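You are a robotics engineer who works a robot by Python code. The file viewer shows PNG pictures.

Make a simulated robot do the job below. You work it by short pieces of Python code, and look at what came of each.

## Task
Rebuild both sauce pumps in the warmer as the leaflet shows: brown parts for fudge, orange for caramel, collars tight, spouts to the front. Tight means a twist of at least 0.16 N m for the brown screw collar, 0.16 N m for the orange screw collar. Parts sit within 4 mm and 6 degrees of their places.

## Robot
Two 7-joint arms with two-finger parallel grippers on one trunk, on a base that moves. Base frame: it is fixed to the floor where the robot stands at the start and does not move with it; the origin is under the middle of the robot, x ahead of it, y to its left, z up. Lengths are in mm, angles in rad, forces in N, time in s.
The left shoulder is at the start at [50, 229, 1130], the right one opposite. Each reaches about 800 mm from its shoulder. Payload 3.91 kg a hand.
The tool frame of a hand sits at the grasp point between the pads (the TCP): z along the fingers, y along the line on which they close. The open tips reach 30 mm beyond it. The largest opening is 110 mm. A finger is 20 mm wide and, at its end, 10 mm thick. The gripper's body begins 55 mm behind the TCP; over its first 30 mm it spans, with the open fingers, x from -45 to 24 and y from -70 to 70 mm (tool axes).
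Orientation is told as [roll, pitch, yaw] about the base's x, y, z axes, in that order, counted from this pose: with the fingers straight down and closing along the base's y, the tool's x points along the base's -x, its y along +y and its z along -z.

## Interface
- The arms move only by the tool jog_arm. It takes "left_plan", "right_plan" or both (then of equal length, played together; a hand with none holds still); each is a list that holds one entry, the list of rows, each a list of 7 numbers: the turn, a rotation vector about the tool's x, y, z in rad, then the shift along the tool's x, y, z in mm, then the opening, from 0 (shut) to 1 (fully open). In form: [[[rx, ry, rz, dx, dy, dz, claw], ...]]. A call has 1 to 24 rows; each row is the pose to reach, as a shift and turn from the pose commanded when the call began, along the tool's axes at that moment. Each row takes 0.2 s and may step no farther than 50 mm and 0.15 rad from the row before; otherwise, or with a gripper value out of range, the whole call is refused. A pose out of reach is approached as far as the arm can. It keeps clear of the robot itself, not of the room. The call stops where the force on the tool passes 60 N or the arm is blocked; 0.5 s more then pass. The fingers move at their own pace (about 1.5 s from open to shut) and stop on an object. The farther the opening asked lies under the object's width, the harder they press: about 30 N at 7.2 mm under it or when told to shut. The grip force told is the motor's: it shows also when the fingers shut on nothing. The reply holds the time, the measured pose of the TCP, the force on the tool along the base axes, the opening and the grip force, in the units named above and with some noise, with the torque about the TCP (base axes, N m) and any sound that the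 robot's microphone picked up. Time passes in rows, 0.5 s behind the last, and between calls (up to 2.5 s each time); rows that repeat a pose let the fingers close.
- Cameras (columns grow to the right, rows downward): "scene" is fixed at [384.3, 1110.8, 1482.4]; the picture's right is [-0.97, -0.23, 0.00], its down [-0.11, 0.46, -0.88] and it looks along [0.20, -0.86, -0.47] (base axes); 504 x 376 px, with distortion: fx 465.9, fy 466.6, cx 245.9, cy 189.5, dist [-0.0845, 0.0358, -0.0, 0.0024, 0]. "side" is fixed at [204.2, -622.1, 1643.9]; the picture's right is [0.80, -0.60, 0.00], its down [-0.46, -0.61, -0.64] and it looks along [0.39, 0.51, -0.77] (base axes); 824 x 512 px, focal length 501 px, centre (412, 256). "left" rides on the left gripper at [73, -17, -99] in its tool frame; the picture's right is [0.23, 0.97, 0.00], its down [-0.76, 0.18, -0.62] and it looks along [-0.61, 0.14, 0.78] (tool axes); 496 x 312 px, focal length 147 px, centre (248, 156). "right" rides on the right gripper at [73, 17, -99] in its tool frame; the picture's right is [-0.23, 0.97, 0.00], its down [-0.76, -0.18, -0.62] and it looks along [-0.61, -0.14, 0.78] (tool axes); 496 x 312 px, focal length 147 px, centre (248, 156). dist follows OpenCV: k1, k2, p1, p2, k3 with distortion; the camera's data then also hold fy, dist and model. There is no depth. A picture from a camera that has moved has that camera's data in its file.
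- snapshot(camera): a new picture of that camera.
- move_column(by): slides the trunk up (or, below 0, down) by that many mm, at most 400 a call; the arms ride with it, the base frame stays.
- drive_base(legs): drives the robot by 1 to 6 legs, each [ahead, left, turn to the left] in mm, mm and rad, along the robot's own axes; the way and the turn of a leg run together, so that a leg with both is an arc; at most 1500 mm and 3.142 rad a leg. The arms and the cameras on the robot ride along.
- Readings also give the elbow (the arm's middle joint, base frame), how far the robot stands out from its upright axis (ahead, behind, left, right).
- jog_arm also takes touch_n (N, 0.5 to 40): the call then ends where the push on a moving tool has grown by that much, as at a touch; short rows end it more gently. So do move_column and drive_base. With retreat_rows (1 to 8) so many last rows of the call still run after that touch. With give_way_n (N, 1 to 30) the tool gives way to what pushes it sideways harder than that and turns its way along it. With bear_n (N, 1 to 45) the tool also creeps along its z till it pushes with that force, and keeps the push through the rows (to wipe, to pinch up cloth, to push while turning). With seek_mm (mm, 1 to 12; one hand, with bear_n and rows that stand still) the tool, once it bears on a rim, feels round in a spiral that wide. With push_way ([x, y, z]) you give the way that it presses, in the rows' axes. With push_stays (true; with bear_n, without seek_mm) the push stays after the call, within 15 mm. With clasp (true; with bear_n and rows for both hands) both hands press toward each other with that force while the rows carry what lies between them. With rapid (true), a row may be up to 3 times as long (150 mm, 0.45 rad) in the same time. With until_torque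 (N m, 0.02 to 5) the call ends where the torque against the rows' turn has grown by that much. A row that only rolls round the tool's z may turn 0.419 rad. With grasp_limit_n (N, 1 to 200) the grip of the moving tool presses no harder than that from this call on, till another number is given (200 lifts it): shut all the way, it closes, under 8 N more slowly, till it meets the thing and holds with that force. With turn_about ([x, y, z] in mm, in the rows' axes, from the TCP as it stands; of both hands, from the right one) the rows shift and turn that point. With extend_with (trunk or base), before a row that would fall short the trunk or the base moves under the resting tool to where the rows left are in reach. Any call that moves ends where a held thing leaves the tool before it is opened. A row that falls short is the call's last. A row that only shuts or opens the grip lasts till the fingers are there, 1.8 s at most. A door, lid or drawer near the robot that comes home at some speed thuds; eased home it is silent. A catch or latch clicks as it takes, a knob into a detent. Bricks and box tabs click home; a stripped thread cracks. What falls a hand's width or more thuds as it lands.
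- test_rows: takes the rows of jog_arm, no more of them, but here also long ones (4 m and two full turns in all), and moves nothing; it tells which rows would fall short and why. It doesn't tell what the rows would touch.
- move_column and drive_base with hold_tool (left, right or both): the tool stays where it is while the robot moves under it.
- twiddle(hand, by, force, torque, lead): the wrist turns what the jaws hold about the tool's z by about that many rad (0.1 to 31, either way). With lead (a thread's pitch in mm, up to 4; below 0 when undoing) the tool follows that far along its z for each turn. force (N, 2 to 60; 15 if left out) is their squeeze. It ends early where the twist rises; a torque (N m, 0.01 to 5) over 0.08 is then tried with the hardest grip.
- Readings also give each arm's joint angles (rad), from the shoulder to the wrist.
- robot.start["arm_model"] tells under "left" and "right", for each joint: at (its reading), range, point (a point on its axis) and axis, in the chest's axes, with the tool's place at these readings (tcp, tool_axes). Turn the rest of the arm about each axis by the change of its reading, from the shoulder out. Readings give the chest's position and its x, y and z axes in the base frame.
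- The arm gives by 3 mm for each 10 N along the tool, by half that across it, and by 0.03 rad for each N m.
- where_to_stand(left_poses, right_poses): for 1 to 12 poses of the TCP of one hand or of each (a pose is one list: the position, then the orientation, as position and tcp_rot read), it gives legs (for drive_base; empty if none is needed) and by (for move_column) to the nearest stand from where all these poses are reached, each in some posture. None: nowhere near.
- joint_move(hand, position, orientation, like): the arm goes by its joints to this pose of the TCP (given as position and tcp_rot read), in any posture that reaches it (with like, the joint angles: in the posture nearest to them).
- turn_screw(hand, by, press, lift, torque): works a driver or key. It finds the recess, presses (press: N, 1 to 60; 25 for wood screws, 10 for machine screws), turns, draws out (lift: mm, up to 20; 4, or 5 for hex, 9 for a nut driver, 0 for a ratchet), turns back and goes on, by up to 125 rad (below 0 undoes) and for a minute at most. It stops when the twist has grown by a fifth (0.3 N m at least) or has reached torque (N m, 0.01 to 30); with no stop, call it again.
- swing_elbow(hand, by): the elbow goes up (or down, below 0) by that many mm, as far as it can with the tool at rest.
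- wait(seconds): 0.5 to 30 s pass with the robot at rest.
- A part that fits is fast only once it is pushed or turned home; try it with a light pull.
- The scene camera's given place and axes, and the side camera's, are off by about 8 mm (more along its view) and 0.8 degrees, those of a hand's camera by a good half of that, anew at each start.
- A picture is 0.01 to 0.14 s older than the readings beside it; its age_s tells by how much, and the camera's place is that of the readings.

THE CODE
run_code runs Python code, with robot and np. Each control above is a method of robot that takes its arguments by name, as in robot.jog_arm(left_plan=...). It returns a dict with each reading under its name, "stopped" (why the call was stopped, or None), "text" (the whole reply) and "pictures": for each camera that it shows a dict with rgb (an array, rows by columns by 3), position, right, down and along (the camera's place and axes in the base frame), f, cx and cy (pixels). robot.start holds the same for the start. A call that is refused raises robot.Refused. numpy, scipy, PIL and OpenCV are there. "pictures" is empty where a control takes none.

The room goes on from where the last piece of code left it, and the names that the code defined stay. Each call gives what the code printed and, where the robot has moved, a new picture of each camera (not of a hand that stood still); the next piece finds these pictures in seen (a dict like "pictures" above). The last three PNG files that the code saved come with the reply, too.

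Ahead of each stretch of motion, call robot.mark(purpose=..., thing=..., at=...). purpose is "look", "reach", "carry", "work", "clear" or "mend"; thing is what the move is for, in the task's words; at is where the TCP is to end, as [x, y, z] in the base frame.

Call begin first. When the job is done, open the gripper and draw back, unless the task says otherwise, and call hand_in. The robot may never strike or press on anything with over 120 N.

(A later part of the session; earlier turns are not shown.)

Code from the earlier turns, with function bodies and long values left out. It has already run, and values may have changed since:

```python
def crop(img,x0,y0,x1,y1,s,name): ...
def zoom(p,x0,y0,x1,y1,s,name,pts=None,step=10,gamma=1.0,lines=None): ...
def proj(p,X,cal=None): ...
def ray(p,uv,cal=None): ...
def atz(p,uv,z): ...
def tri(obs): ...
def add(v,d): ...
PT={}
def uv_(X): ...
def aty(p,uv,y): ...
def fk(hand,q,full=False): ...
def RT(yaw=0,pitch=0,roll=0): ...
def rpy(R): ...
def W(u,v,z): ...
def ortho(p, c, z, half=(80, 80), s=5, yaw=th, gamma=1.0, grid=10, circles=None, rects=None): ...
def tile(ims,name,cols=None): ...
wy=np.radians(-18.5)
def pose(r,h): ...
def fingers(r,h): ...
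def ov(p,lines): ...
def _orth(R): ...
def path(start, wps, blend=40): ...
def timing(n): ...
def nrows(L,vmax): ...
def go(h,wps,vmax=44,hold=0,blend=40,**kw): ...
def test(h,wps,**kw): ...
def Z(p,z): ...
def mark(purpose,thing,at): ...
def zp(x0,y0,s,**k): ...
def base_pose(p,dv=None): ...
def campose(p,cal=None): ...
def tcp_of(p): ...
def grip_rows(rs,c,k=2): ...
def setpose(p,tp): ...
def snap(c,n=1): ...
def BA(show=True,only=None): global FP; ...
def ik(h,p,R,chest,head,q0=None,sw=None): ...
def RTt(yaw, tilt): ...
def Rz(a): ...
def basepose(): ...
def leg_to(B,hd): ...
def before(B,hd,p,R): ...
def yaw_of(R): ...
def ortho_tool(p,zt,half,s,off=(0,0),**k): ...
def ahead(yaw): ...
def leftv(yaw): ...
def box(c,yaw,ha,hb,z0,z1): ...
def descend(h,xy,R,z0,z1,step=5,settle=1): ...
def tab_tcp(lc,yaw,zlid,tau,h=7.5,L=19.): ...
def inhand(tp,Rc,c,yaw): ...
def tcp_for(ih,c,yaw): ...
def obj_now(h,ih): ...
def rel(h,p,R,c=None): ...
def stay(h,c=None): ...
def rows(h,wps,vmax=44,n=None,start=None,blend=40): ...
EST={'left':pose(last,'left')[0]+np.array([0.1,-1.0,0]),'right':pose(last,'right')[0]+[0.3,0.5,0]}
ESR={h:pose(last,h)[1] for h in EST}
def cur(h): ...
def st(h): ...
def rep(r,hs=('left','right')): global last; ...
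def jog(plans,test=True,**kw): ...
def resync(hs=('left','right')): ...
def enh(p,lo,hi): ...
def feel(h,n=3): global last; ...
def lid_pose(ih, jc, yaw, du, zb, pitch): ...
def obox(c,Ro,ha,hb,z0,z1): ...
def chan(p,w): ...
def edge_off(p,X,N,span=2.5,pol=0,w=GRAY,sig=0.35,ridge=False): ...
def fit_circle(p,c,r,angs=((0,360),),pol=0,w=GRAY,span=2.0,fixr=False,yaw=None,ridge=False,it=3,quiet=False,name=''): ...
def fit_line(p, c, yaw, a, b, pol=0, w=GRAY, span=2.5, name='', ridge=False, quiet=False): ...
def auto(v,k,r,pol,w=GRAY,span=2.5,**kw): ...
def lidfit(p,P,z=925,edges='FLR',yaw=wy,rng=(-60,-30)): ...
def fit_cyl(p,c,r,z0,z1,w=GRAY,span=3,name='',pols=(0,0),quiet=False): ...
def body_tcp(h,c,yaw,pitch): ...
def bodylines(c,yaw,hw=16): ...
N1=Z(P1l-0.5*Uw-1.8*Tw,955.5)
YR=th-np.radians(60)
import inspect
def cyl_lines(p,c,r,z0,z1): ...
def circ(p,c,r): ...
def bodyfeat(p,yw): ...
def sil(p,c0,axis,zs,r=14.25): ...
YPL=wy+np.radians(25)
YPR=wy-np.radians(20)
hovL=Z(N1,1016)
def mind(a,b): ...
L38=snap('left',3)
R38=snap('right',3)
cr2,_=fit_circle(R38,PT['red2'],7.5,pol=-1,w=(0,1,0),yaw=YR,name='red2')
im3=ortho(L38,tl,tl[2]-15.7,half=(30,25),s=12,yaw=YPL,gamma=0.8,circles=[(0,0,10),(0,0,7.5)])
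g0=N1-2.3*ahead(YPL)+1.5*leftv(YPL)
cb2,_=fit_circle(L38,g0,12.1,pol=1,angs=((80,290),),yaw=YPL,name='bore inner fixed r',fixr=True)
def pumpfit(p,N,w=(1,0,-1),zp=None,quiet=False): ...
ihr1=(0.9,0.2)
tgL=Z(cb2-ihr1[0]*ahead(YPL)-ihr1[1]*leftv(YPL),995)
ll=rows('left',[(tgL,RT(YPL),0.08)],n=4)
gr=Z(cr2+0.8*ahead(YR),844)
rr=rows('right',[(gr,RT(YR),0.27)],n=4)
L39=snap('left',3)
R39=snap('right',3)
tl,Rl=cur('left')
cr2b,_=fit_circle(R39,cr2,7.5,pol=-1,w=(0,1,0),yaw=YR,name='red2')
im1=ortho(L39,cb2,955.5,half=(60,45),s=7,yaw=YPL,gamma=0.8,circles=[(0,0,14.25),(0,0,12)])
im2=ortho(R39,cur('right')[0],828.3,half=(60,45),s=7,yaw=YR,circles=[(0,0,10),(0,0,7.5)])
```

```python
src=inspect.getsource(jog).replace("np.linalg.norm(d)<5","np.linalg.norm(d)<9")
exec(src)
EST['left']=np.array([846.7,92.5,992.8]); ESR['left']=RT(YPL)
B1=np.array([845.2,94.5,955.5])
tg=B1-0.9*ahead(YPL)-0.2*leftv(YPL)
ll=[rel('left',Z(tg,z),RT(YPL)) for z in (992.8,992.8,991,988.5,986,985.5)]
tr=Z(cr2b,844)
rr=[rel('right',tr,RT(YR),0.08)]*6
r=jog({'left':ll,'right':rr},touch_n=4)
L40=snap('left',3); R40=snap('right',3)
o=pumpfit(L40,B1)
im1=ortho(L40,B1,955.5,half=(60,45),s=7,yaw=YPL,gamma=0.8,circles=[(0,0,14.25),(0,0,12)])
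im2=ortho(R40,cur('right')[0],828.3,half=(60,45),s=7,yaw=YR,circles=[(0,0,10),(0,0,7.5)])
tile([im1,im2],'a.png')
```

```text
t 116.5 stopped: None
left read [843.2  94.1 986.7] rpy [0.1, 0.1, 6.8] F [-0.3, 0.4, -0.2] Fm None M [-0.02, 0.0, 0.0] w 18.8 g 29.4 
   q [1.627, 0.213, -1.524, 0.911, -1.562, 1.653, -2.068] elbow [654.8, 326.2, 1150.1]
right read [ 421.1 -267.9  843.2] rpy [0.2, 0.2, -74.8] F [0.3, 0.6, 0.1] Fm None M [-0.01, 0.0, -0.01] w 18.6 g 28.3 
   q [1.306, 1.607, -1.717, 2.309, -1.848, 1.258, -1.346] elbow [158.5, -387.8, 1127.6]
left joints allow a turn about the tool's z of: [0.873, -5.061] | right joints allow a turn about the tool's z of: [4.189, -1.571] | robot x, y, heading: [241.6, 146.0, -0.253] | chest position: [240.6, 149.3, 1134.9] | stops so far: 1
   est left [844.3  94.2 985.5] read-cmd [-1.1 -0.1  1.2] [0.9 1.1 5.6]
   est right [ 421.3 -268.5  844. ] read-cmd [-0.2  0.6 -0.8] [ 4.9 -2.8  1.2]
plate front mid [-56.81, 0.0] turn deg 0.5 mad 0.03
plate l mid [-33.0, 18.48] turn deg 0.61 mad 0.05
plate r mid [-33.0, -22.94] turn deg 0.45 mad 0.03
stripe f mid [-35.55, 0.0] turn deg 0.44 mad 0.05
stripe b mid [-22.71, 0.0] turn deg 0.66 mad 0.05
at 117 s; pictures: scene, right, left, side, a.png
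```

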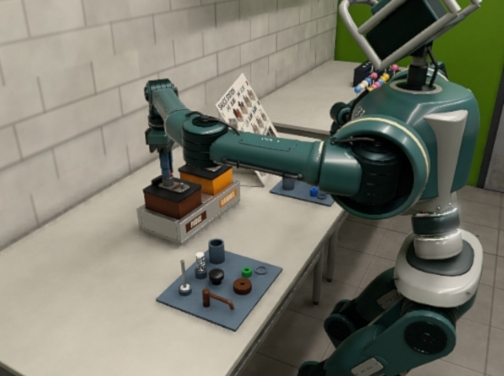

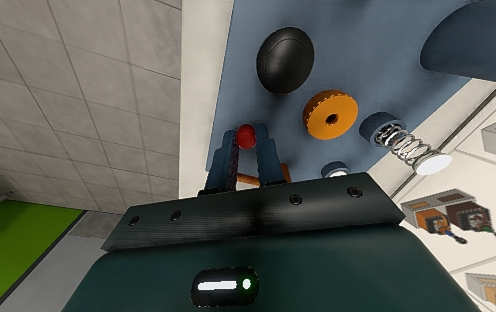

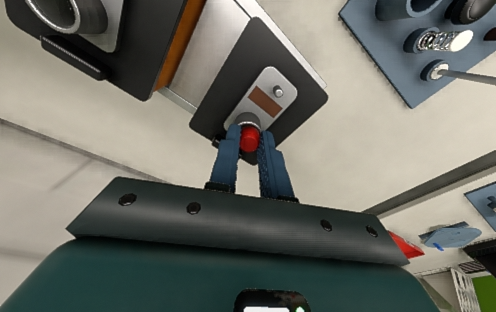

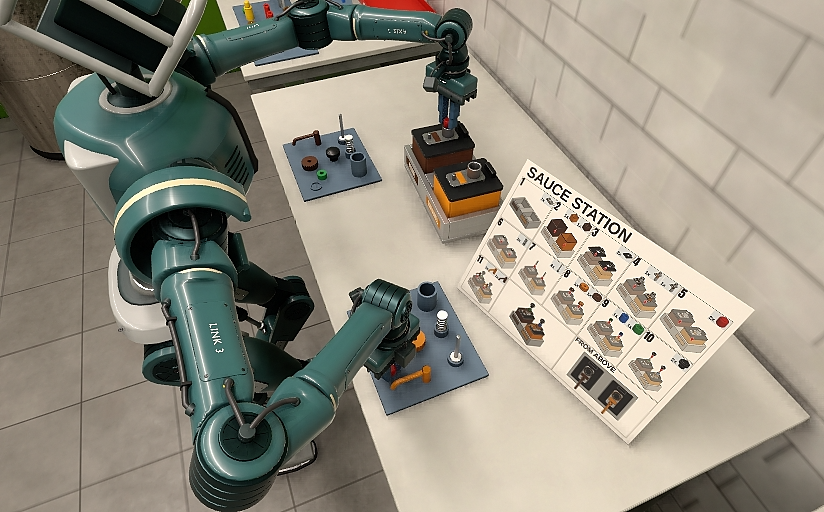

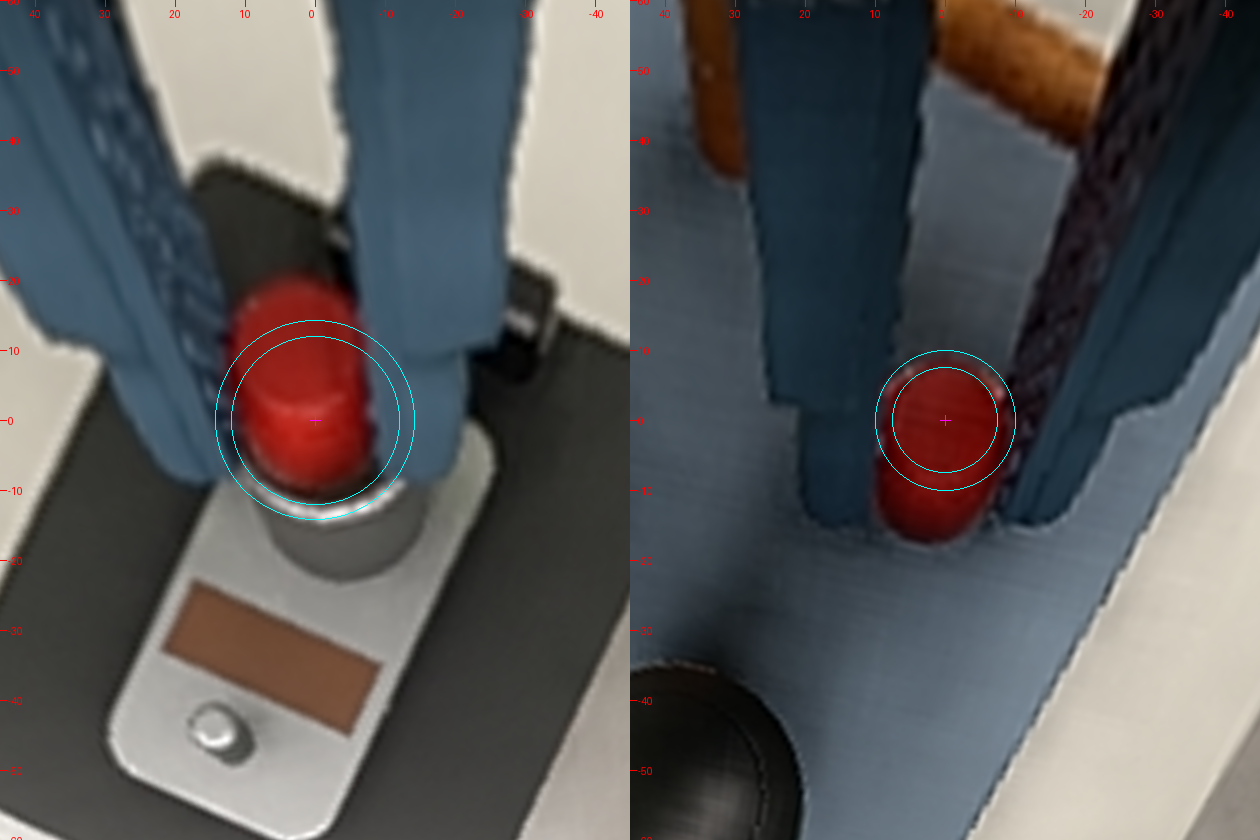

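```python
B2=np.array([799.3,-50.3,955.5])
def show(h,rs):
    p0,R0_=st(h); print(h); print(np.round([[*uv_(p0+R0_@np.array(x[3:6]))[:2],(p0+R0_@np.array(x[3:6]))[2]] for x in rs]).T.astype(int))
tl,Rl=cur('left'); tr,Rr=cur('right')
gsL=Z(PT['spr1'],878)
wl=[(tl+[0,0,22],RT(YPL),0.30,15),(Z(tl+0.6*(gsL-tl),985),RT(YPL),0.30,70),(Z(gsL,925),RT(YPL),0.30,25),(gsL,RT(YPL),0.30)]
ll=[stay('left',0.30)]*2+rows('left',wl,vmax=38)
hovR=Z(B2,997)
wr=[(Z(tr,925),Rr,0.08,45),(W(620,100,1005),RT(YPR-np.radians(8)),0.08,90),(Z(B2,1022),RT(YPR),0.08,22),(hovR,RT(YPR),0.08)]
rr=rows('right',wr)
print(len(ll),len(rr)); print(mind(ll,rr)); show('left',ll); show('right',rr)
```

```text
14 16
[557. 557. 549. 516. 480. 446. 415. 387. 365. 352. 351. 352. 354. 359. 361. 361.]
left
[[ 792  792  792  782  757  730  703  676  651  626  603  595  595  595]
 [ 308  308  308  316  335  357  378  399  420  439  457  464  464  464]
 [ 986  986  994 1006 1001  996  989  980  966  949  930  903  884  878]]
right
[[ 476  476  480  497  517  537  557  577  600  629  662  700  739  773  785  785]
 [-151 -151 -144 -115  -80  -45  -10   25   58   87  110  127  141  153  157  157]
 [ 854  877  913  937  948  959  970  981  992 1001 1008 1013 1017 1020 1005  997]]
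at 117 s; pictures: none, as the robot has not moved
```

```python
mark('carry','second red valve to the caramel pump (left hand lets go and reaches for the spring)',hovR)
r=jog({'left':ll+[ll[-1]],'right':rr+[rr[-1]]})
L41=snap('left',3); R41=snap('right',3)
tl,Rl=cur('left'); tr,Rr=cur('right')
o=pumpfit(R41,B2)
fit_circle(R41,Z(B2-45.5*ahead(wy),945),3.0,pol=-1,yaw=wy,name='stud top',span=3)
cb,_=fit_circle(R41,B2,13.2,ridge=True,angs=((120,240),),yaw=YPR,name='rim ridge',fixr=True,span=3)
cs,_=fit_circle(L41,PT['spr1'],9.7,pol=-1,yaw=YPL,name='spring top',span=3)
im1=ortho(R41,B2,955.5,half=(60,45),s=7,yaw=YPR,gamma=0.8,circles=[(0,0,14.25),(0,0,12)])
im2=ortho(L41,tl,869.2,half=(60,45),s=7,yaw=YPL,circles=[(0,0,9.8)])
im3=ortho(R41,B1,955.5,half=(30,30),s=10,yaw=YPR,gamma=0.6)
tile([im1,im2,im3],'a.png')
```

```text
t 120.2 stopped: None
left read [693.4 294.5 881. ] rpy [0.1, 0.1, 6.8] F [0.0, -1.4, -0.4] Fm None M [-0.03, 0.04, -0.01] w 32.9 g 0.2 
   q [1.356, 1.049, -1.567, 2.007, -1.745, 1.454, -1.801] elbow [573.2, 567.9, 1110.1]
right read [798.6 -50.2 993.9] rpy [0.1, -0.2, -38.8] F [0.6, 0.2, -0.1] Fm None M [0.01, 0.05, 0.01] w 18.6 g 28.1 
   q [1.621, 0.117, -1.529, 0.878, -1.566, 1.639, -1.957] elbow [525.2, -176.6, 1164.6]
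left joints allow a turn about the tool's z of: [1.222, -4.712] | right joints allow a turn about the tool's z of: [4.887, -1.047] | robot x, y, heading: [241.6, 146.0, -0.253] | chest position: [240.2, 148.8, 1147.7] | stops so far: 1
   est left [693.9 295.2 878.5] read-cmd [-0.5 -0.8  3. ] [0.9 1.1 5.6]
   est right [799.2 -50.3 996.5] read-cmd [-0.7  0.1 -3.1] [-1.7 -3.7 -5. ]
plate front mid [-57.73, -0.0] turn deg 0.84 mad 0.07
plate l mid [-33.0, 21.39] turn deg 1.13 mad 0.04
plate r mid [-33.0, -20.73] turn deg 0.69 mad 0.03
stripe f mid [-36.49, 0.0] turn deg 1.08 mad 0.04
stripe b mid [-22.62, 0.0] turn deg 0.84 mad 0.03
stud top centre [755.65, -35.89, 945.0] shift(u,v) [-0.47, -0.18] r 3.05 mad 0.13 n 90 / 90
rim ridge centre [799.84, -49.76, 955.5] shift(u,v) [0.09, 0.76] r 13.2 mad 0.1 n 30 / 30
spring top centre [693.16, 295.73, 869.23] shift(u,v) [-0.73, 0.52] r 9.53 mad 0.19 n 66 / 90
at 120 s; pictures: scene, right, left, side, a.png
```

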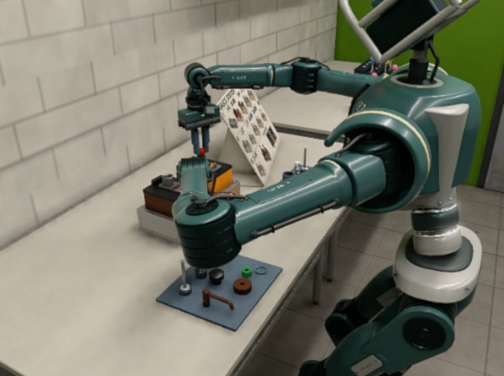

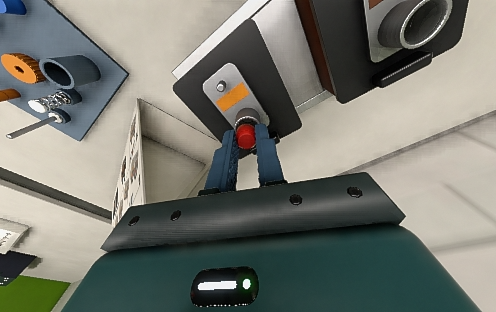

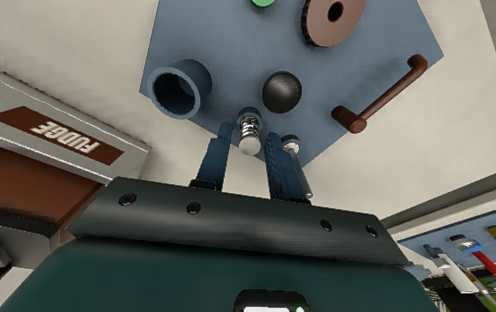

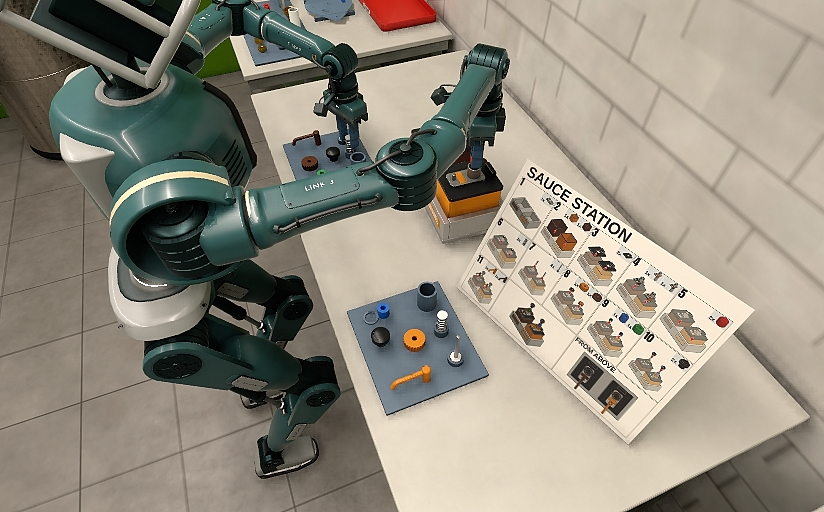

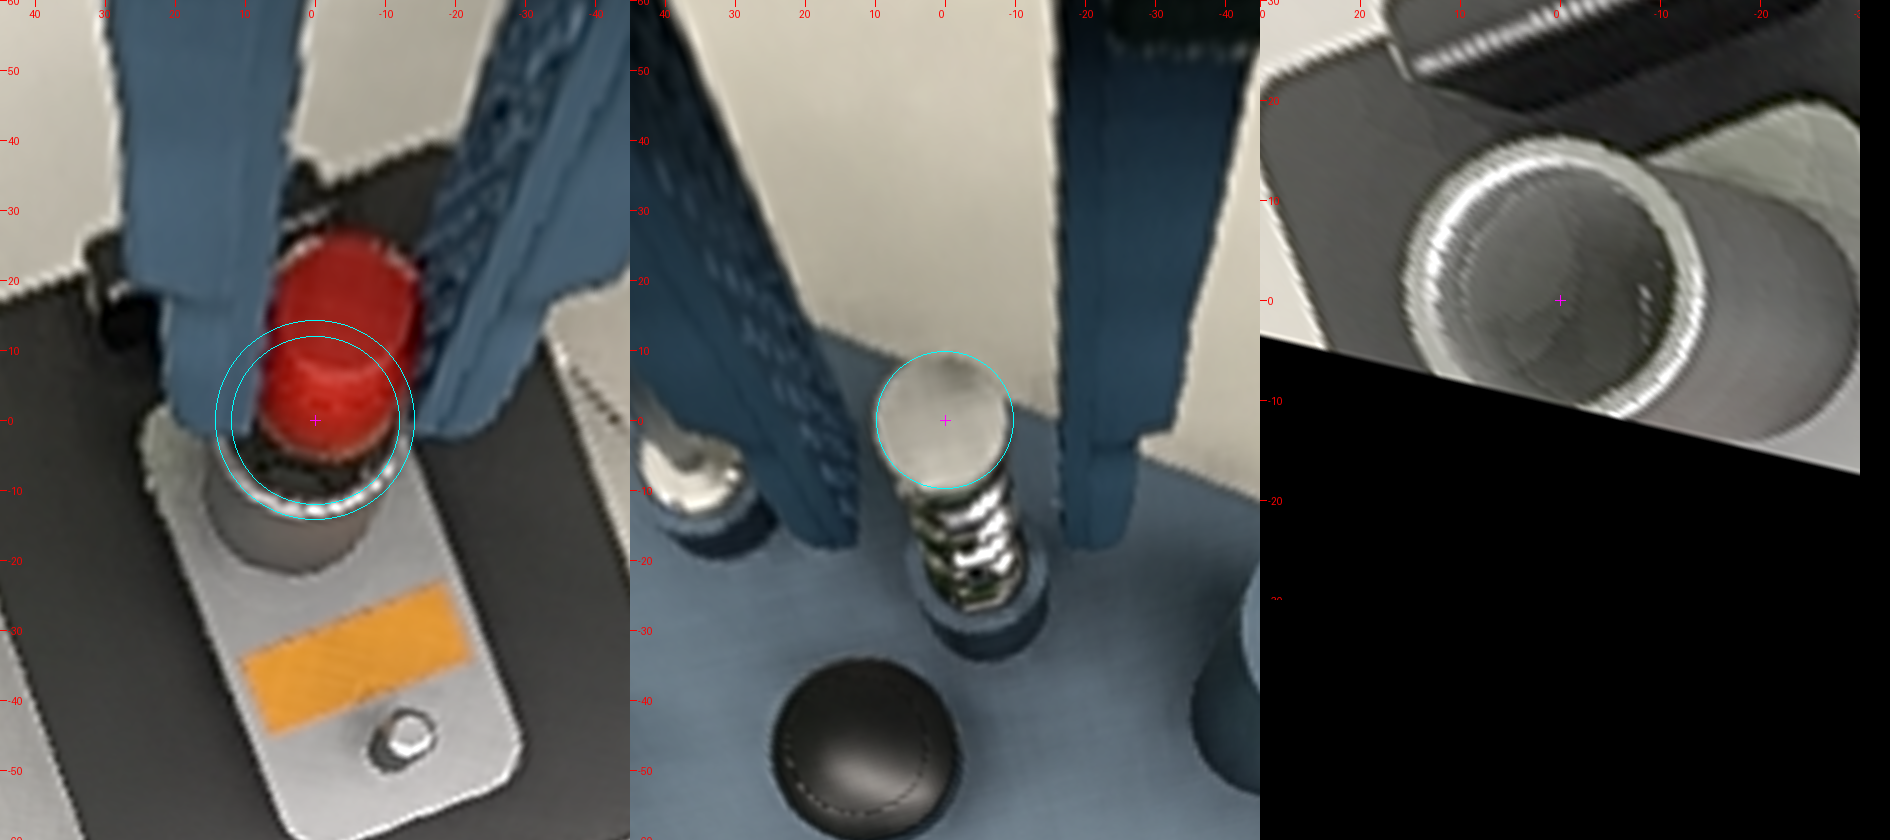

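```python
tg=Z(tr,0)+0.1*ahead(YPR)+0.5*leftv(YPR)
mark('carry','red valve into the caramel pump (left hand grips the spring)',Z(tg,986))
rr=[rel('right',Z(tg,z),RT(YPR)) for z in (995,992,989,986.5,986,986)]
ll=[rel('left',Z(cs,878.5),RT(YPL),0.10)]*6
r=jog({'left':ll,'right':rr},touch_n=4)
L42=snap('left',3); R42=snap('right',3)
tl,Rl=cur('left'); tr,Rr=cur('right')
o=pumpfit(R42,B2)
cs,_=fit_circle(L42,Z(tl,869.2),9.7,pol=-1,yaw=YPL,name='spring top',span=3,angs=((-50,50),(130,230)))
im1=ortho(R42,B2,955.5,half=(60,45),s=7,yaw=YPR,gamma=0.8,circles=[(0,0,14.25),(0,0,12)])
im2=ortho(L42,tl,869.2,half=(60,45),s=7,yaw=YPL,circles=[(0,0,9.8)])
tile([im1,im2],'a.png')
```

```text
t 121.6 stopped: None
left read [692.2 296.6 881.2] rpy [-0.1, 0.0, 6.8] F [0.6, -1.0, 0.2] Fm None M [-0.04, 0.0, -0.01] w 17.4 g 29.8 
   q [1.354, 1.052, -1.566, 2.012, -1.747, 1.452, -1.799] elbow [571.8, 566.0, 1110.2]
right read [799.2 -47.8 986.3] rpy [0.1, -0.2, -38.8] F [-0.5, 0.0, -0.4] Fm None M [0.01, -0.02, 0.0] w 18.6 g 27.5 
   q [1.609, 0.113, -1.534, 0.874, -1.571, 1.625, -1.957] elbow [528.6, -178.6, 1158.7]
left joints allow a turn about the tool's z of: [1.222, -4.712] | right joints allow a turn about the tool's z of: [4.887, -1.047] | robot x, y, heading: [241.6, 146.0, -0.253] | chest position: [240.2, 148.8, 1147.7] | stops so far: 1
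   est left [693.2 295.7 878.5] read-cmd [-1.   0.9  2.7] [-1.  -0.1  5.6]
   est right [799.6 -50.  986. ] read-cmd [-0.4  2.2  0.3] [-1.7 -3.7 -5. ]
plate front mid [-57.83, 0.0] turn deg 0.96 mad 0.06
plate l mid [-33.0, 20.28] turn deg 1.1 mad 0.06
plate r mid [-33.0, -21.25] turn deg 0.86 mad 0.05
stripe f mid [-36.87, -0.0] turn deg 1.07 mad 0.03
stripe b mid [-23.19, -0.0] turn deg 1.07 mad 0.03
spring top centre [692.74, 295.02, 869.2] shift(u,v) [-0.49, -0.65] r 9.8 mad 0.18 n 30 / 50
at 122 s; pictures: scene, right, left, side, a.png
```

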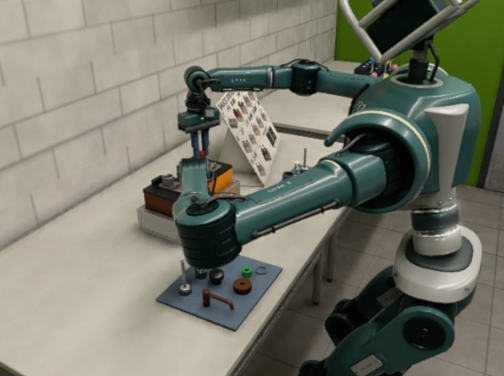

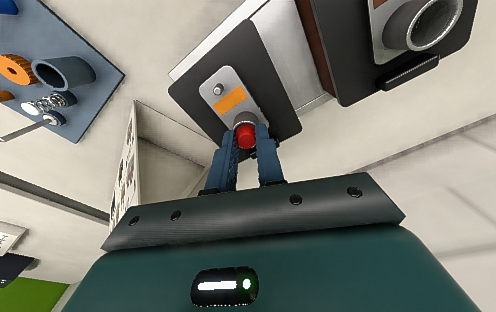

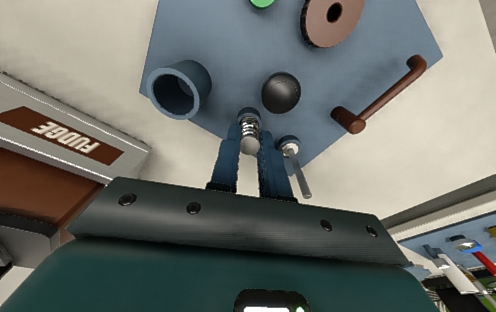

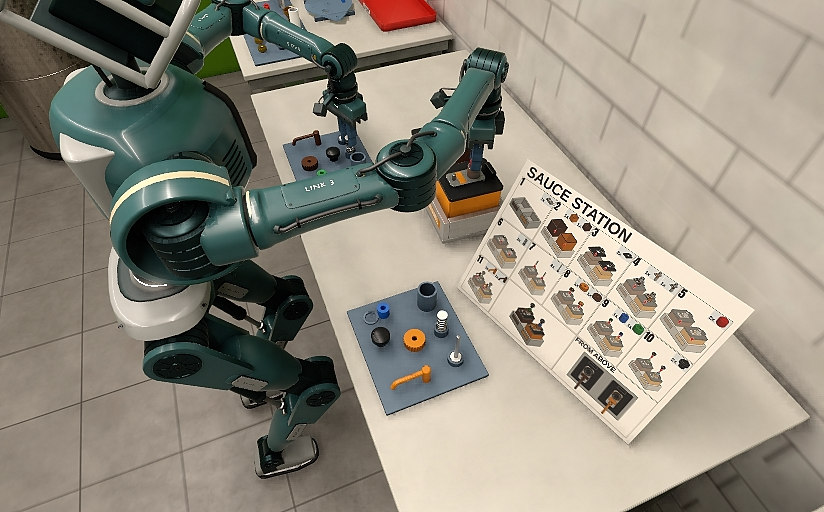

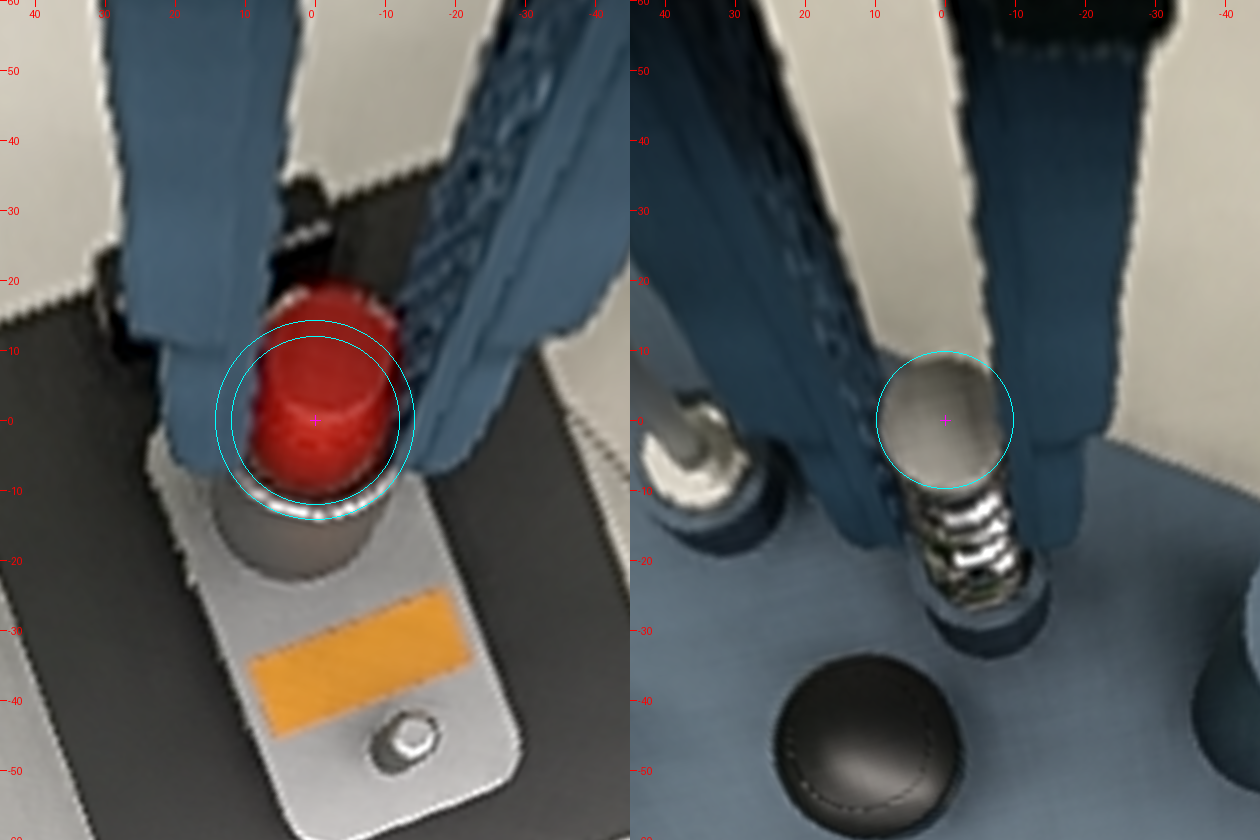

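```python
B1=np.array([845.3,93.9,955.5]); B2=np.array([799.3,-50.3,955.5])
gsR=Z(PT['spr2'],878.5)
wr=[(tr+[0,0,22],RT(YPR),0.30,15),(W(645,85,990),RT(YPR),0.30,80),(Z(gsR,930),RT(YPR),0.30,25),(gsR,RT(YPR),0.30)]
rr=[stay('right',0.30)]+rows('right',wr,vmax=42)
hovL=Z(B1+0.4*ahead(YPL),1032)
wl=[(Z(tl,985),Rl,0.10,45),(Z(tl+0.6*(B1-tl),1050),RT(YPL),0.10,50),(Z(hovL,1058),RT(YPL),0.10,20),(hovL,RT(YPL),0.10)]
ll=[stay('left')]+rows('left',wl,n=len(rr)-1)
print(len(ll),len(rr)); print(mind(ll,rr)); show('left',ll); show('right',rr)
assert mind(ll,rr).min()>230
mark('carry','spring to the fudge pump (right hand lets go and reaches for the second spring)',hovL)
r=jog({'left':ll+[ll[-1]],'right':rr+[rr[-1]]})
L43=snap('left',3); R43=snap('right',3)
tl,Rl=cur('left'); tr,Rr=cur('right')
o=pumpfit(L43,B1)
fit_circle(L43,Z(B1-45.5*ahead(wy),945),3.0,pol=-1,yaw=wy,name='stud top',span=3)
cb,_=fit_circle(L43,B1,13.2,ridge=True,angs=((120,240),),yaw=YPL,name='rim ridge',fixr=True,span=3)
cs2,_=fit_circle(R43,PT['spr2'],9.7,pol=-1,yaw=YPR,name='spring top',span=3)
im1=ortho(L43,B1,955.5,half=(60,45),s=7,yaw=YPL,gamma=0.8,circles=[(0,0,14.25),(0,0,12)])
im3=ortho(L43,tl,tl[2]-70.5,half=(30,25),s=12,yaw=YPL,gamma=0.8,circles=[(0,0,9.8)])
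im2=ortho(R43,tr,869.5,half=(60,45),s=7,yaw=YPR,circles=[(0,0,9.8)])
tile([im1,im3,im2],'a.png')
```

```text
14 14
[362. 362. 361. 361. 359. 355. 361. 379. 401. 425. 452. 461. 459. 459.]
left
[[ 594  594  594  594  601  623  650  677  704  733  762  786  793  793]
 [ 464  464  464  464  458  441  420  399  377  355  333  313  308  308]
 [ 878  887  908  942  977 1001 1016 1030 1043 1051 1055 1055 1039 1032]]
right
[[ 786  785  771  738  703  671  646  630  620  610  601  596  596  596]
 [ 157  157  150  133  114   90   59   23  -14  -52  -90 -106 -106 -106]
 [ 986  995 1006 1002  997  991  981  971  959  947  935  907  886  878]]
t 125.1 stopped: None
left read [ 843.9   92.1 1032.7] rpy [0.1, 0.0, 6.8] F [-0.7, 0.3, 0.3] Fm None M [0.0, 0.0, -0.02] w 17.4 g 29.9 
   q [1.649, 0.194, -1.456, 0.88, -1.595, 1.723, -2.082] elbow [652.3, 319.5, 1177.4]
right read [ 548.5 -254.6  879.2] rpy [0.1, -0.2, -38.3] F [-0.4, -0.6, 0.0] Fm None M [0.05, 0.01, 0.02] w 33.1 g 0.1 
   q [1.347, 1.194, -1.583, 1.974, -1.737, 1.4, -1.932] elbow [285.6, -388.6, 1122.8]
left joints allow a turn about the tool's z of: [0.873, -5.061] | right joints allow a turn about the tool's z of: [4.887, -1.047] | robot x, y, heading: [241.6, 146.0, -0.253] | chest position: [238.3, 150.4, 1152.1] | stops so far: 1
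   est left [ 845.4   93.7 1032.1] read-cmd [-1.8 -1.8  0.7] [1.  0.1 5.6]
   est right [ 548.9 -255.9  878.6] read-cmd [-0.4  1.6  0.7] [-1.1 -3.   4. ]
plate front mid [-57.15, 0.0] turn deg 0.44 mad 0.02
plate l mid [-33.0, 20.27] turn deg 0.68 mad 0.05
plate r mid [-33.0, -21.51] turn deg 0.31 mad 0.05
stripe f mid [-35.7, 0.0] turn deg 0.48 mad 0.06
stripe b mid [-22.99, -0.0] turn deg 0.99 mad 0.08
stud top centre [801.97, 107.73, 945.0] shift(u,v) [0.02, -0.64] r 2.91 mad 0.11 n 90 / 90
rim ridge centre [845.47, 93.74, 955.5] shift(u,v) [0.15, -0.18] r 13.2 mad 0.09 n 30 / 30
spring top centre [548.2, -258.32, 869.46] shift(u,v) [0.75, -2.13] r 9.7 mad 0.19 n 68 / 90
at 125 s; pictures: scene, right, left, side, a.png
```

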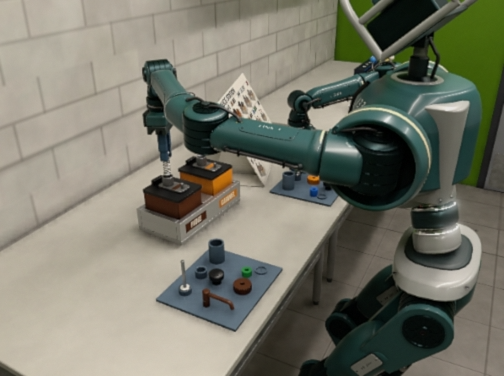

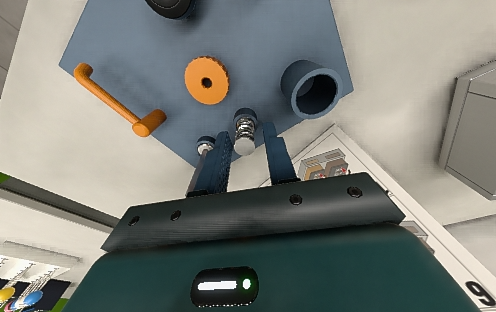

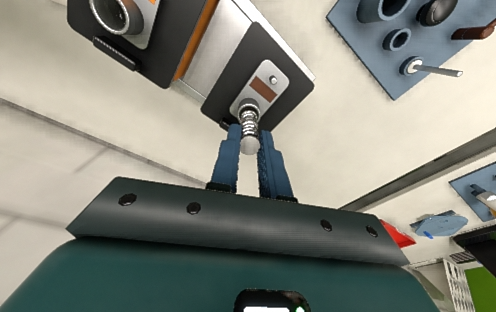

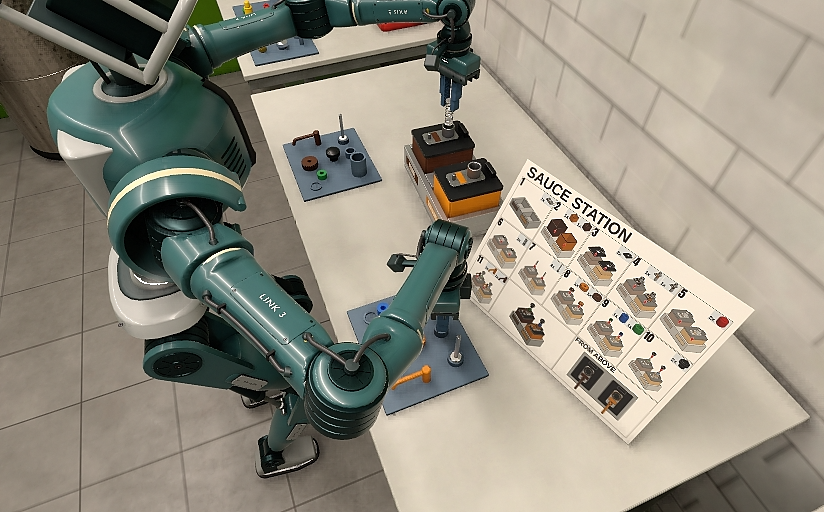

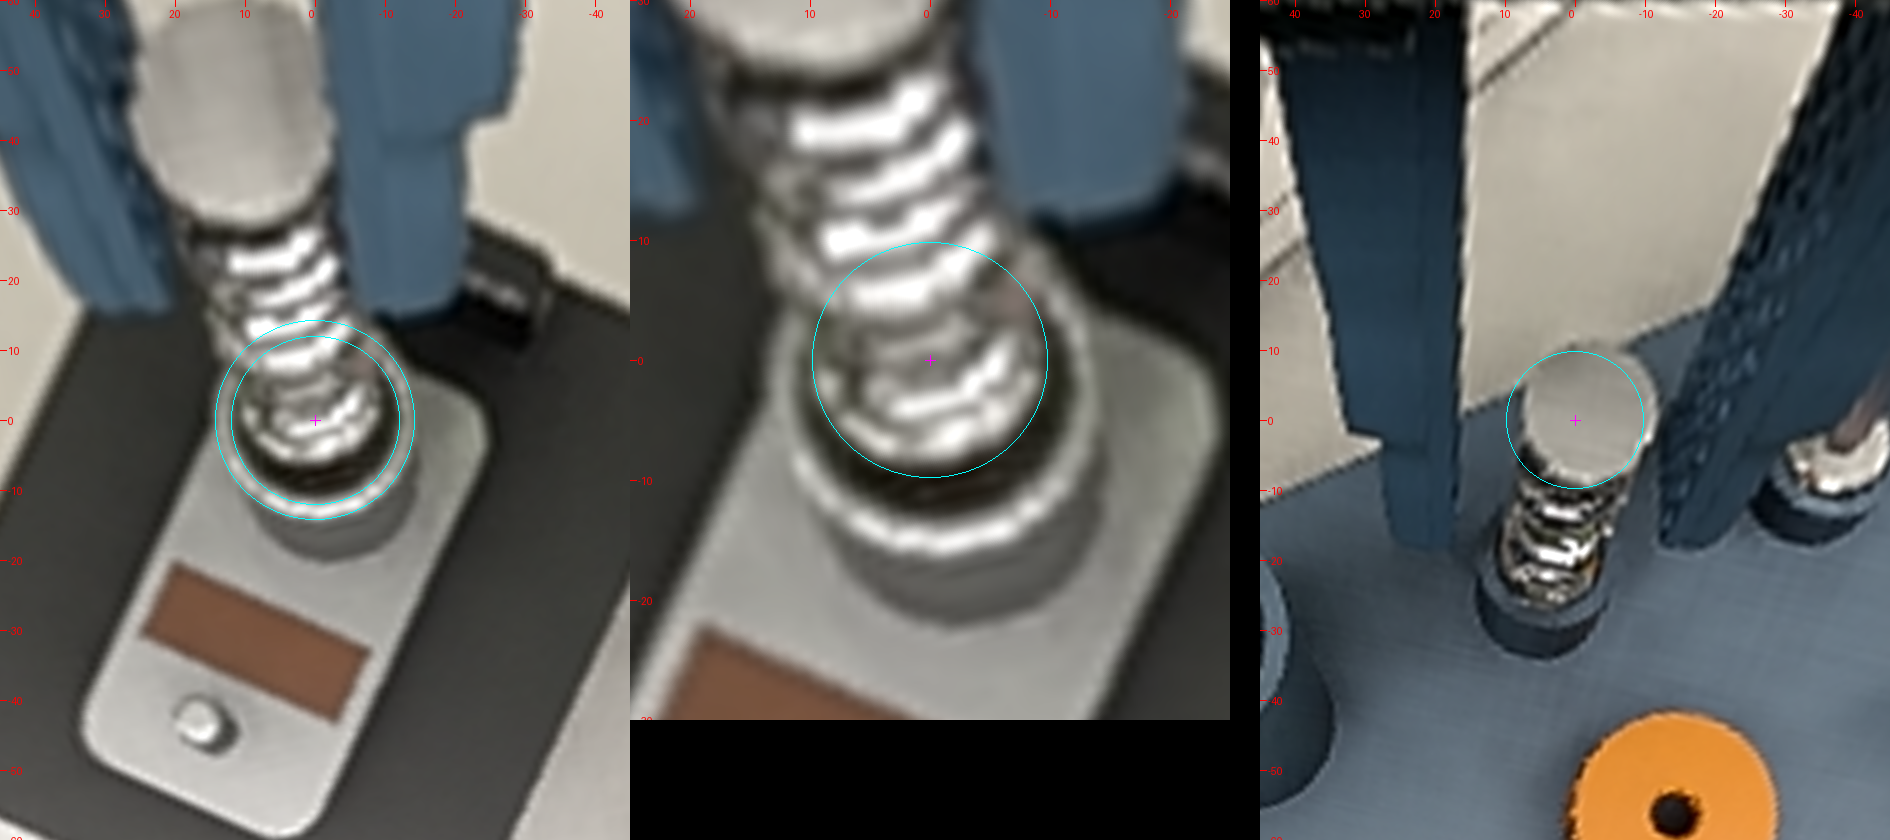

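```python
tg=Z(tl,0)-0.3*ahead(YPL)
mark('carry','spring into the fudge pump (right hand grips the second spring)',Z(tg,986))
ll=[rel('left',Z(tg,z),RT(YPL)) for z in np.linspace(1032,986,10)[1:]]
tR=Z(tr+0.85*(cs2-tr),878.5)
rr=[rel('right',tR,RT(YPR),0.30)]+[rel('right',tR,RT(YPR),0.10)]*8
r=jog({'left':ll,'right':rr},touch_n=4)
L44=snap('left',3); R44=snap('right',3)
tl,Rl=cur('left'); tr,Rr=cur('right')
o=pumpfit(L44,B1)
cs,_=fit_circle(R44,Z(tr,869.5),9.7,pol=-1,yaw=YPR,name='spring top',span=3,angs=((-50,50),(130,230)))
im1=ortho(L44,B1,955.5,half=(60,45),s=7,yaw=YPL,gamma=0.8,circles=[(0,0,14.25),(0,0,12)])
im2=ortho(R44,tr,869.5,half=(60,45),s=7,yaw=YPR,circles=[(0,0,9.8)])
tile([im1,im2],'a.png')
```

```text
t 127.3 stopped: None
left read [845.2  91.7 987.8] rpy [0.1, 0.0, 6.8] F [-0.6, 0.1, 0.4] Fm None M [-0.02, 0.01, 0.01] w 17.4 g 29.8 
   q [1.576, 0.204, -1.48, 0.902, -1.623, 1.648, -2.072] elbow [655.2, 322.2, 1157.8]
right read [ 547.6 -257.5  878.8] rpy [0.1, -0.2, -38.3] F [-0.3, -0.4, -0.2] Fm None M [-0.02, -0.01, 0.01] w 17.5 g 29.9 
   q [1.346, 1.201, -1.583, 1.974, -1.737, 1.398, -1.937] elbow [280.6, -389.5, 1123.9]
left joints allow a turn about the tool's z of: [0.873, -5.061] | right joints allow a turn about the tool's z of: [4.887, -1.047] | robot x, y, heading: [241.6, 146.0, -0.253] | chest position: [238.4, 150.4, 1152.0] | stops so far: 1
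   est left [845.1  93.4 986.2] read-cmd [ 0.1 -1.9  1.8] [1.  0.1 5.6]
   est right [ 548.3 -258.   878.5] read-cmd [-0.7  0.5  0.3] [-1.1 -3.   4. ]
plate front mid [-58.31, 0.0] turn deg 0.68 mad 0.03
plate l mid [-33.0, 20.52] turn deg 0.87 mad 0.06
plate r mid [-33.0, -21.07] turn deg 0.57 mad 0.04
stripe f mid [-36.94, -0.0] turn deg 0.33 mad 0.04
stripe b mid [-24.07, -0.0] turn deg 0.96 mad 0.06
spring top centre [549.27, -258.78, 869.5] shift(u,v) [1.27, -0.03] r 10.66 mad 0.23 n 33 / 50
at 127 s; pictures: scene, right, left, side, a.png
```

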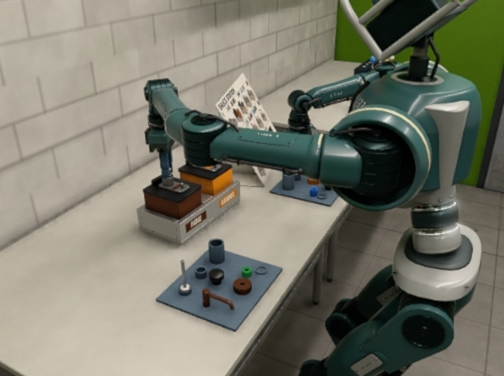

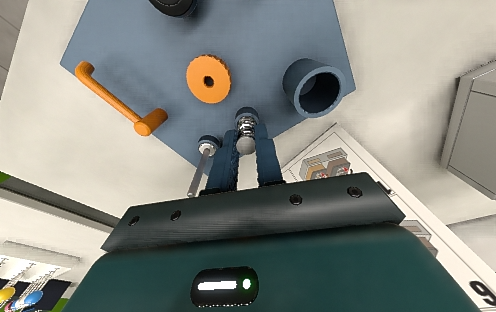

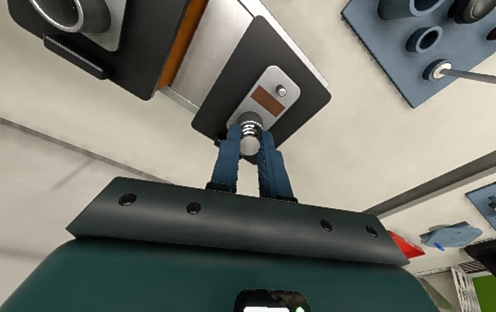

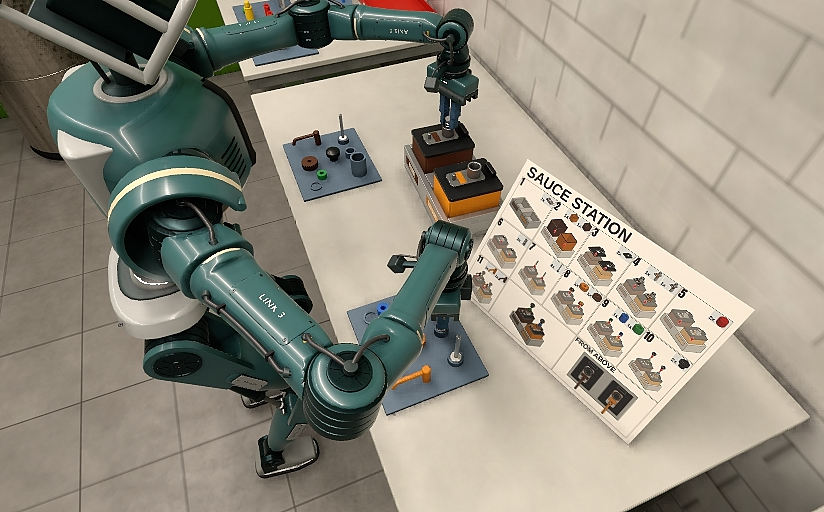

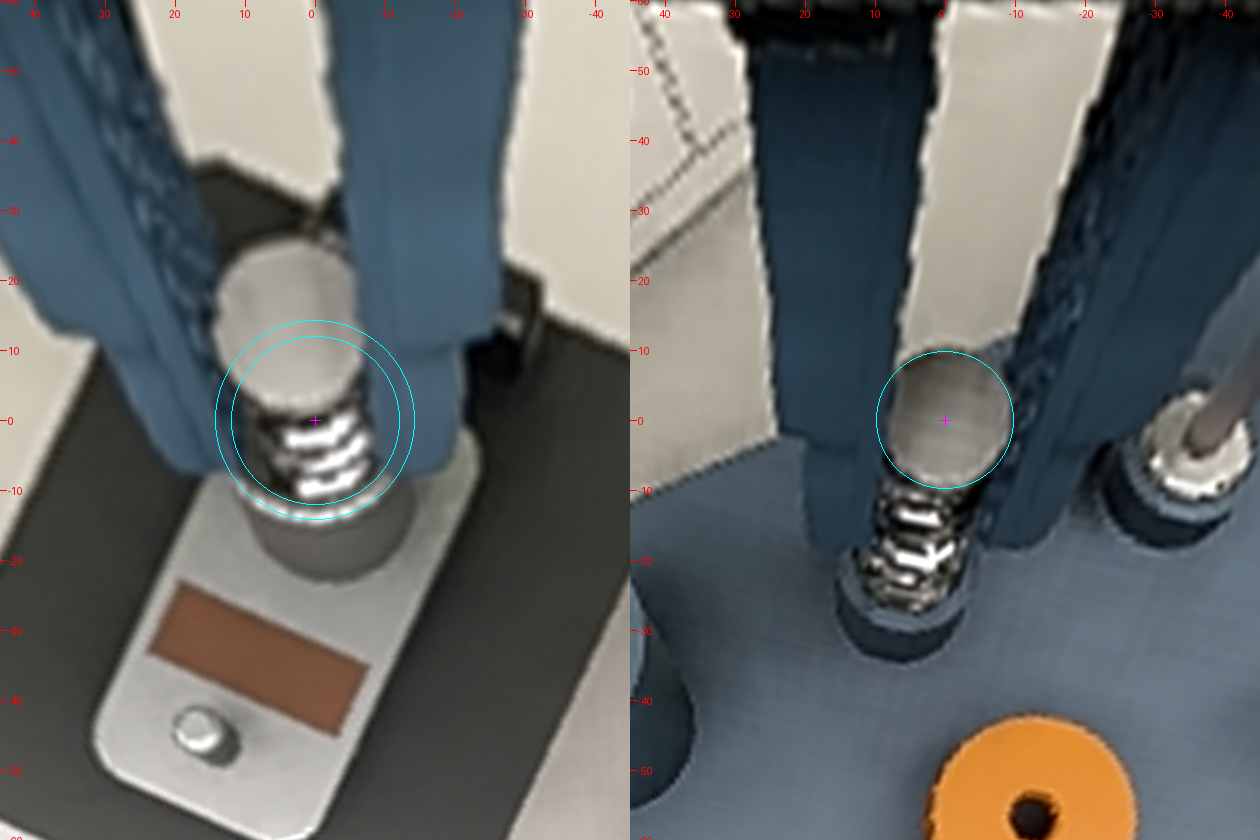

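```python
gpL=Z(PT['pl1'],890)
wl=[(tl+[0,0,24],RT(YPL),0.27,15),(Z(tl+0.6*(gpL-tl),990),RT(YPL),0.22,70),(Z(gpL,945),RT(YPL),0.22,20),(gpL,RT(YPL),0.22)]
hovR=Z(B2-0.4*ahead(YPR),1032)
wr=[(Z(tr,975),Rr,0.10,45),(W(645,85,1050),RT(YPR),0.10,80),(Z(hovR,1058),RT(YPR),0.10,20),(hovR,RT(YPR),0.10)]
rr=[stay('right')]+rows('right',wr)
ll=[stay('left',0.27)]+rows('left',wl,n=len(rr)-2)
print(len(ll),len(rr)); print(mind(ll,rr)); show('left',ll); show('right',rr)
assert mind(ll,rr).min()>230
mark('carry','second spring to the caramel pump (left hand lets go and reaches for the plunger)',hovR)
r=jog({'left':ll+[ll[-1]],'right':rr+[rr[-1]]})
L45=snap('left',3); R45=snap('right',3)
tl,Rl=cur('left'); tr,Rr=cur('right')
o=pumpfit(R45,B2)
fit_circle(R45,Z(B2-45.5*ahead(wy),945),3.0,pol=-1,yaw=wy,name='stud top',span=3)
cb,_=fit_circle(R45,B2,13.2,ridge=True,angs=((120,240),),yaw=YPR,name='rim ridge',fixr=True,span=3)
im1=ortho(R45,B2,955.5,half=(60,45),s=7,yaw=YPR,gamma=0.8,circles=[(0,0,14.25),(0,0,12)])
im3=ortho(L45,tl,893.2,half=(50,25),s=8,yaw=YPL,gamma=0.8,circles=[(0,0,3.5)])
im2=ortho(L45,tl,820,half=(30,25),s=12,yaw=YPL,gamma=0.8,circles=[(0,0,3.5),(0,0,10),(0,0,14)])
tile([im1,im3,im2],'a.png')
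```

```text
14 15
[460. 460. 465. 477. 472. 454. 437. 422. 411. 410. 421. 421. 418. 418. 418.]
left
[[ 793  793  785  763  739  715  691  667  644  621  599  594  594  594]
 [ 308  308  316  341  368  395  421  448  474  499  524  529  529  529]
 [ 986  995 1009 1005 1001  997  991  983  973  960  945  916  897  890]]
right
[[ 596  596  596  597  602  612  621  631  648  674  708  744  775  785  785]
 [-108 -108 -108 -106  -84  -48  -10   27   62   93  117  136  152  157  157]
 [ 878  888  912  949  982  999 1013 1027 1040 1049 1053 1056 1056 1040 1032]]
t 131.0 stopped: None
left read [708.4 359.8 889.8] rpy [-0.1, 0.2, 6.8] F [-0.8, -0.1, 0.7] Fm None M [0.0, -0.01, -0.01] w 24.6 g 0.0 
   q [1.309, 1.21, -1.511, 1.967, -1.724, 1.436, -2.005] elbow [534.9, 602.9, 1121.0]
right read [ 799.9  -47.8 1031.4] rpy [0.1, -0.3, -38.3] F [-0.1, 0.1, 0.0] Fm None M [-0.02, 0.02, -0.02] w 17.3 g 30.1 
   q [1.66, 0.099, -1.494, 0.845, -1.566, 1.691, -1.977] elbow [524.8, -172.4, 1186.2]
left joints allow a turn about the tool's z of: [0.873, -4.887] | right joints allow a turn about the tool's z of: [4.887, -0.873] | robot x, y, heading: [241.6, 146.0, -0.253] | chest position: [239.7, 149.2, 1155.9] | stops so far: 1
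   est left [709.9 358.7 890. ] read-cmd [-1.8  1.3 -0.2] [-1.5  3.9  5.6]
   est right [ 799.1  -49.7 1031.9] read-cmd [ 0.9  2.3 -0.6] [-2.3 -4.5  4. ]
plate front mid [-58.51, 0.0] turn deg 0.47 mad 0.09
plate l mid [-33.0, 20.31] turn deg 0.89 mad 0.05
plate r mid [-33.0, -21.61] turn deg 0.46 mad 0.04
stripe f mid [-37.33, 0.0] turn deg 0.7 mad 0.04
stripe b mid [-23.65, -0.0] turn deg 0.4 mad 0.04
stud top centre [754.53, -36.22, 945.0] shift(u,v) [-1.42, -0.86] r 3.02 mad 0.1 n 90 / 90
rim ridge centre [798.48, -50.54, 955.5] shift(u,v) [-0.49, -0.7] r 13.2 mad 0.1 n 30 / 30
at 131 s; pictures: scene, right, left, side, a.png
```

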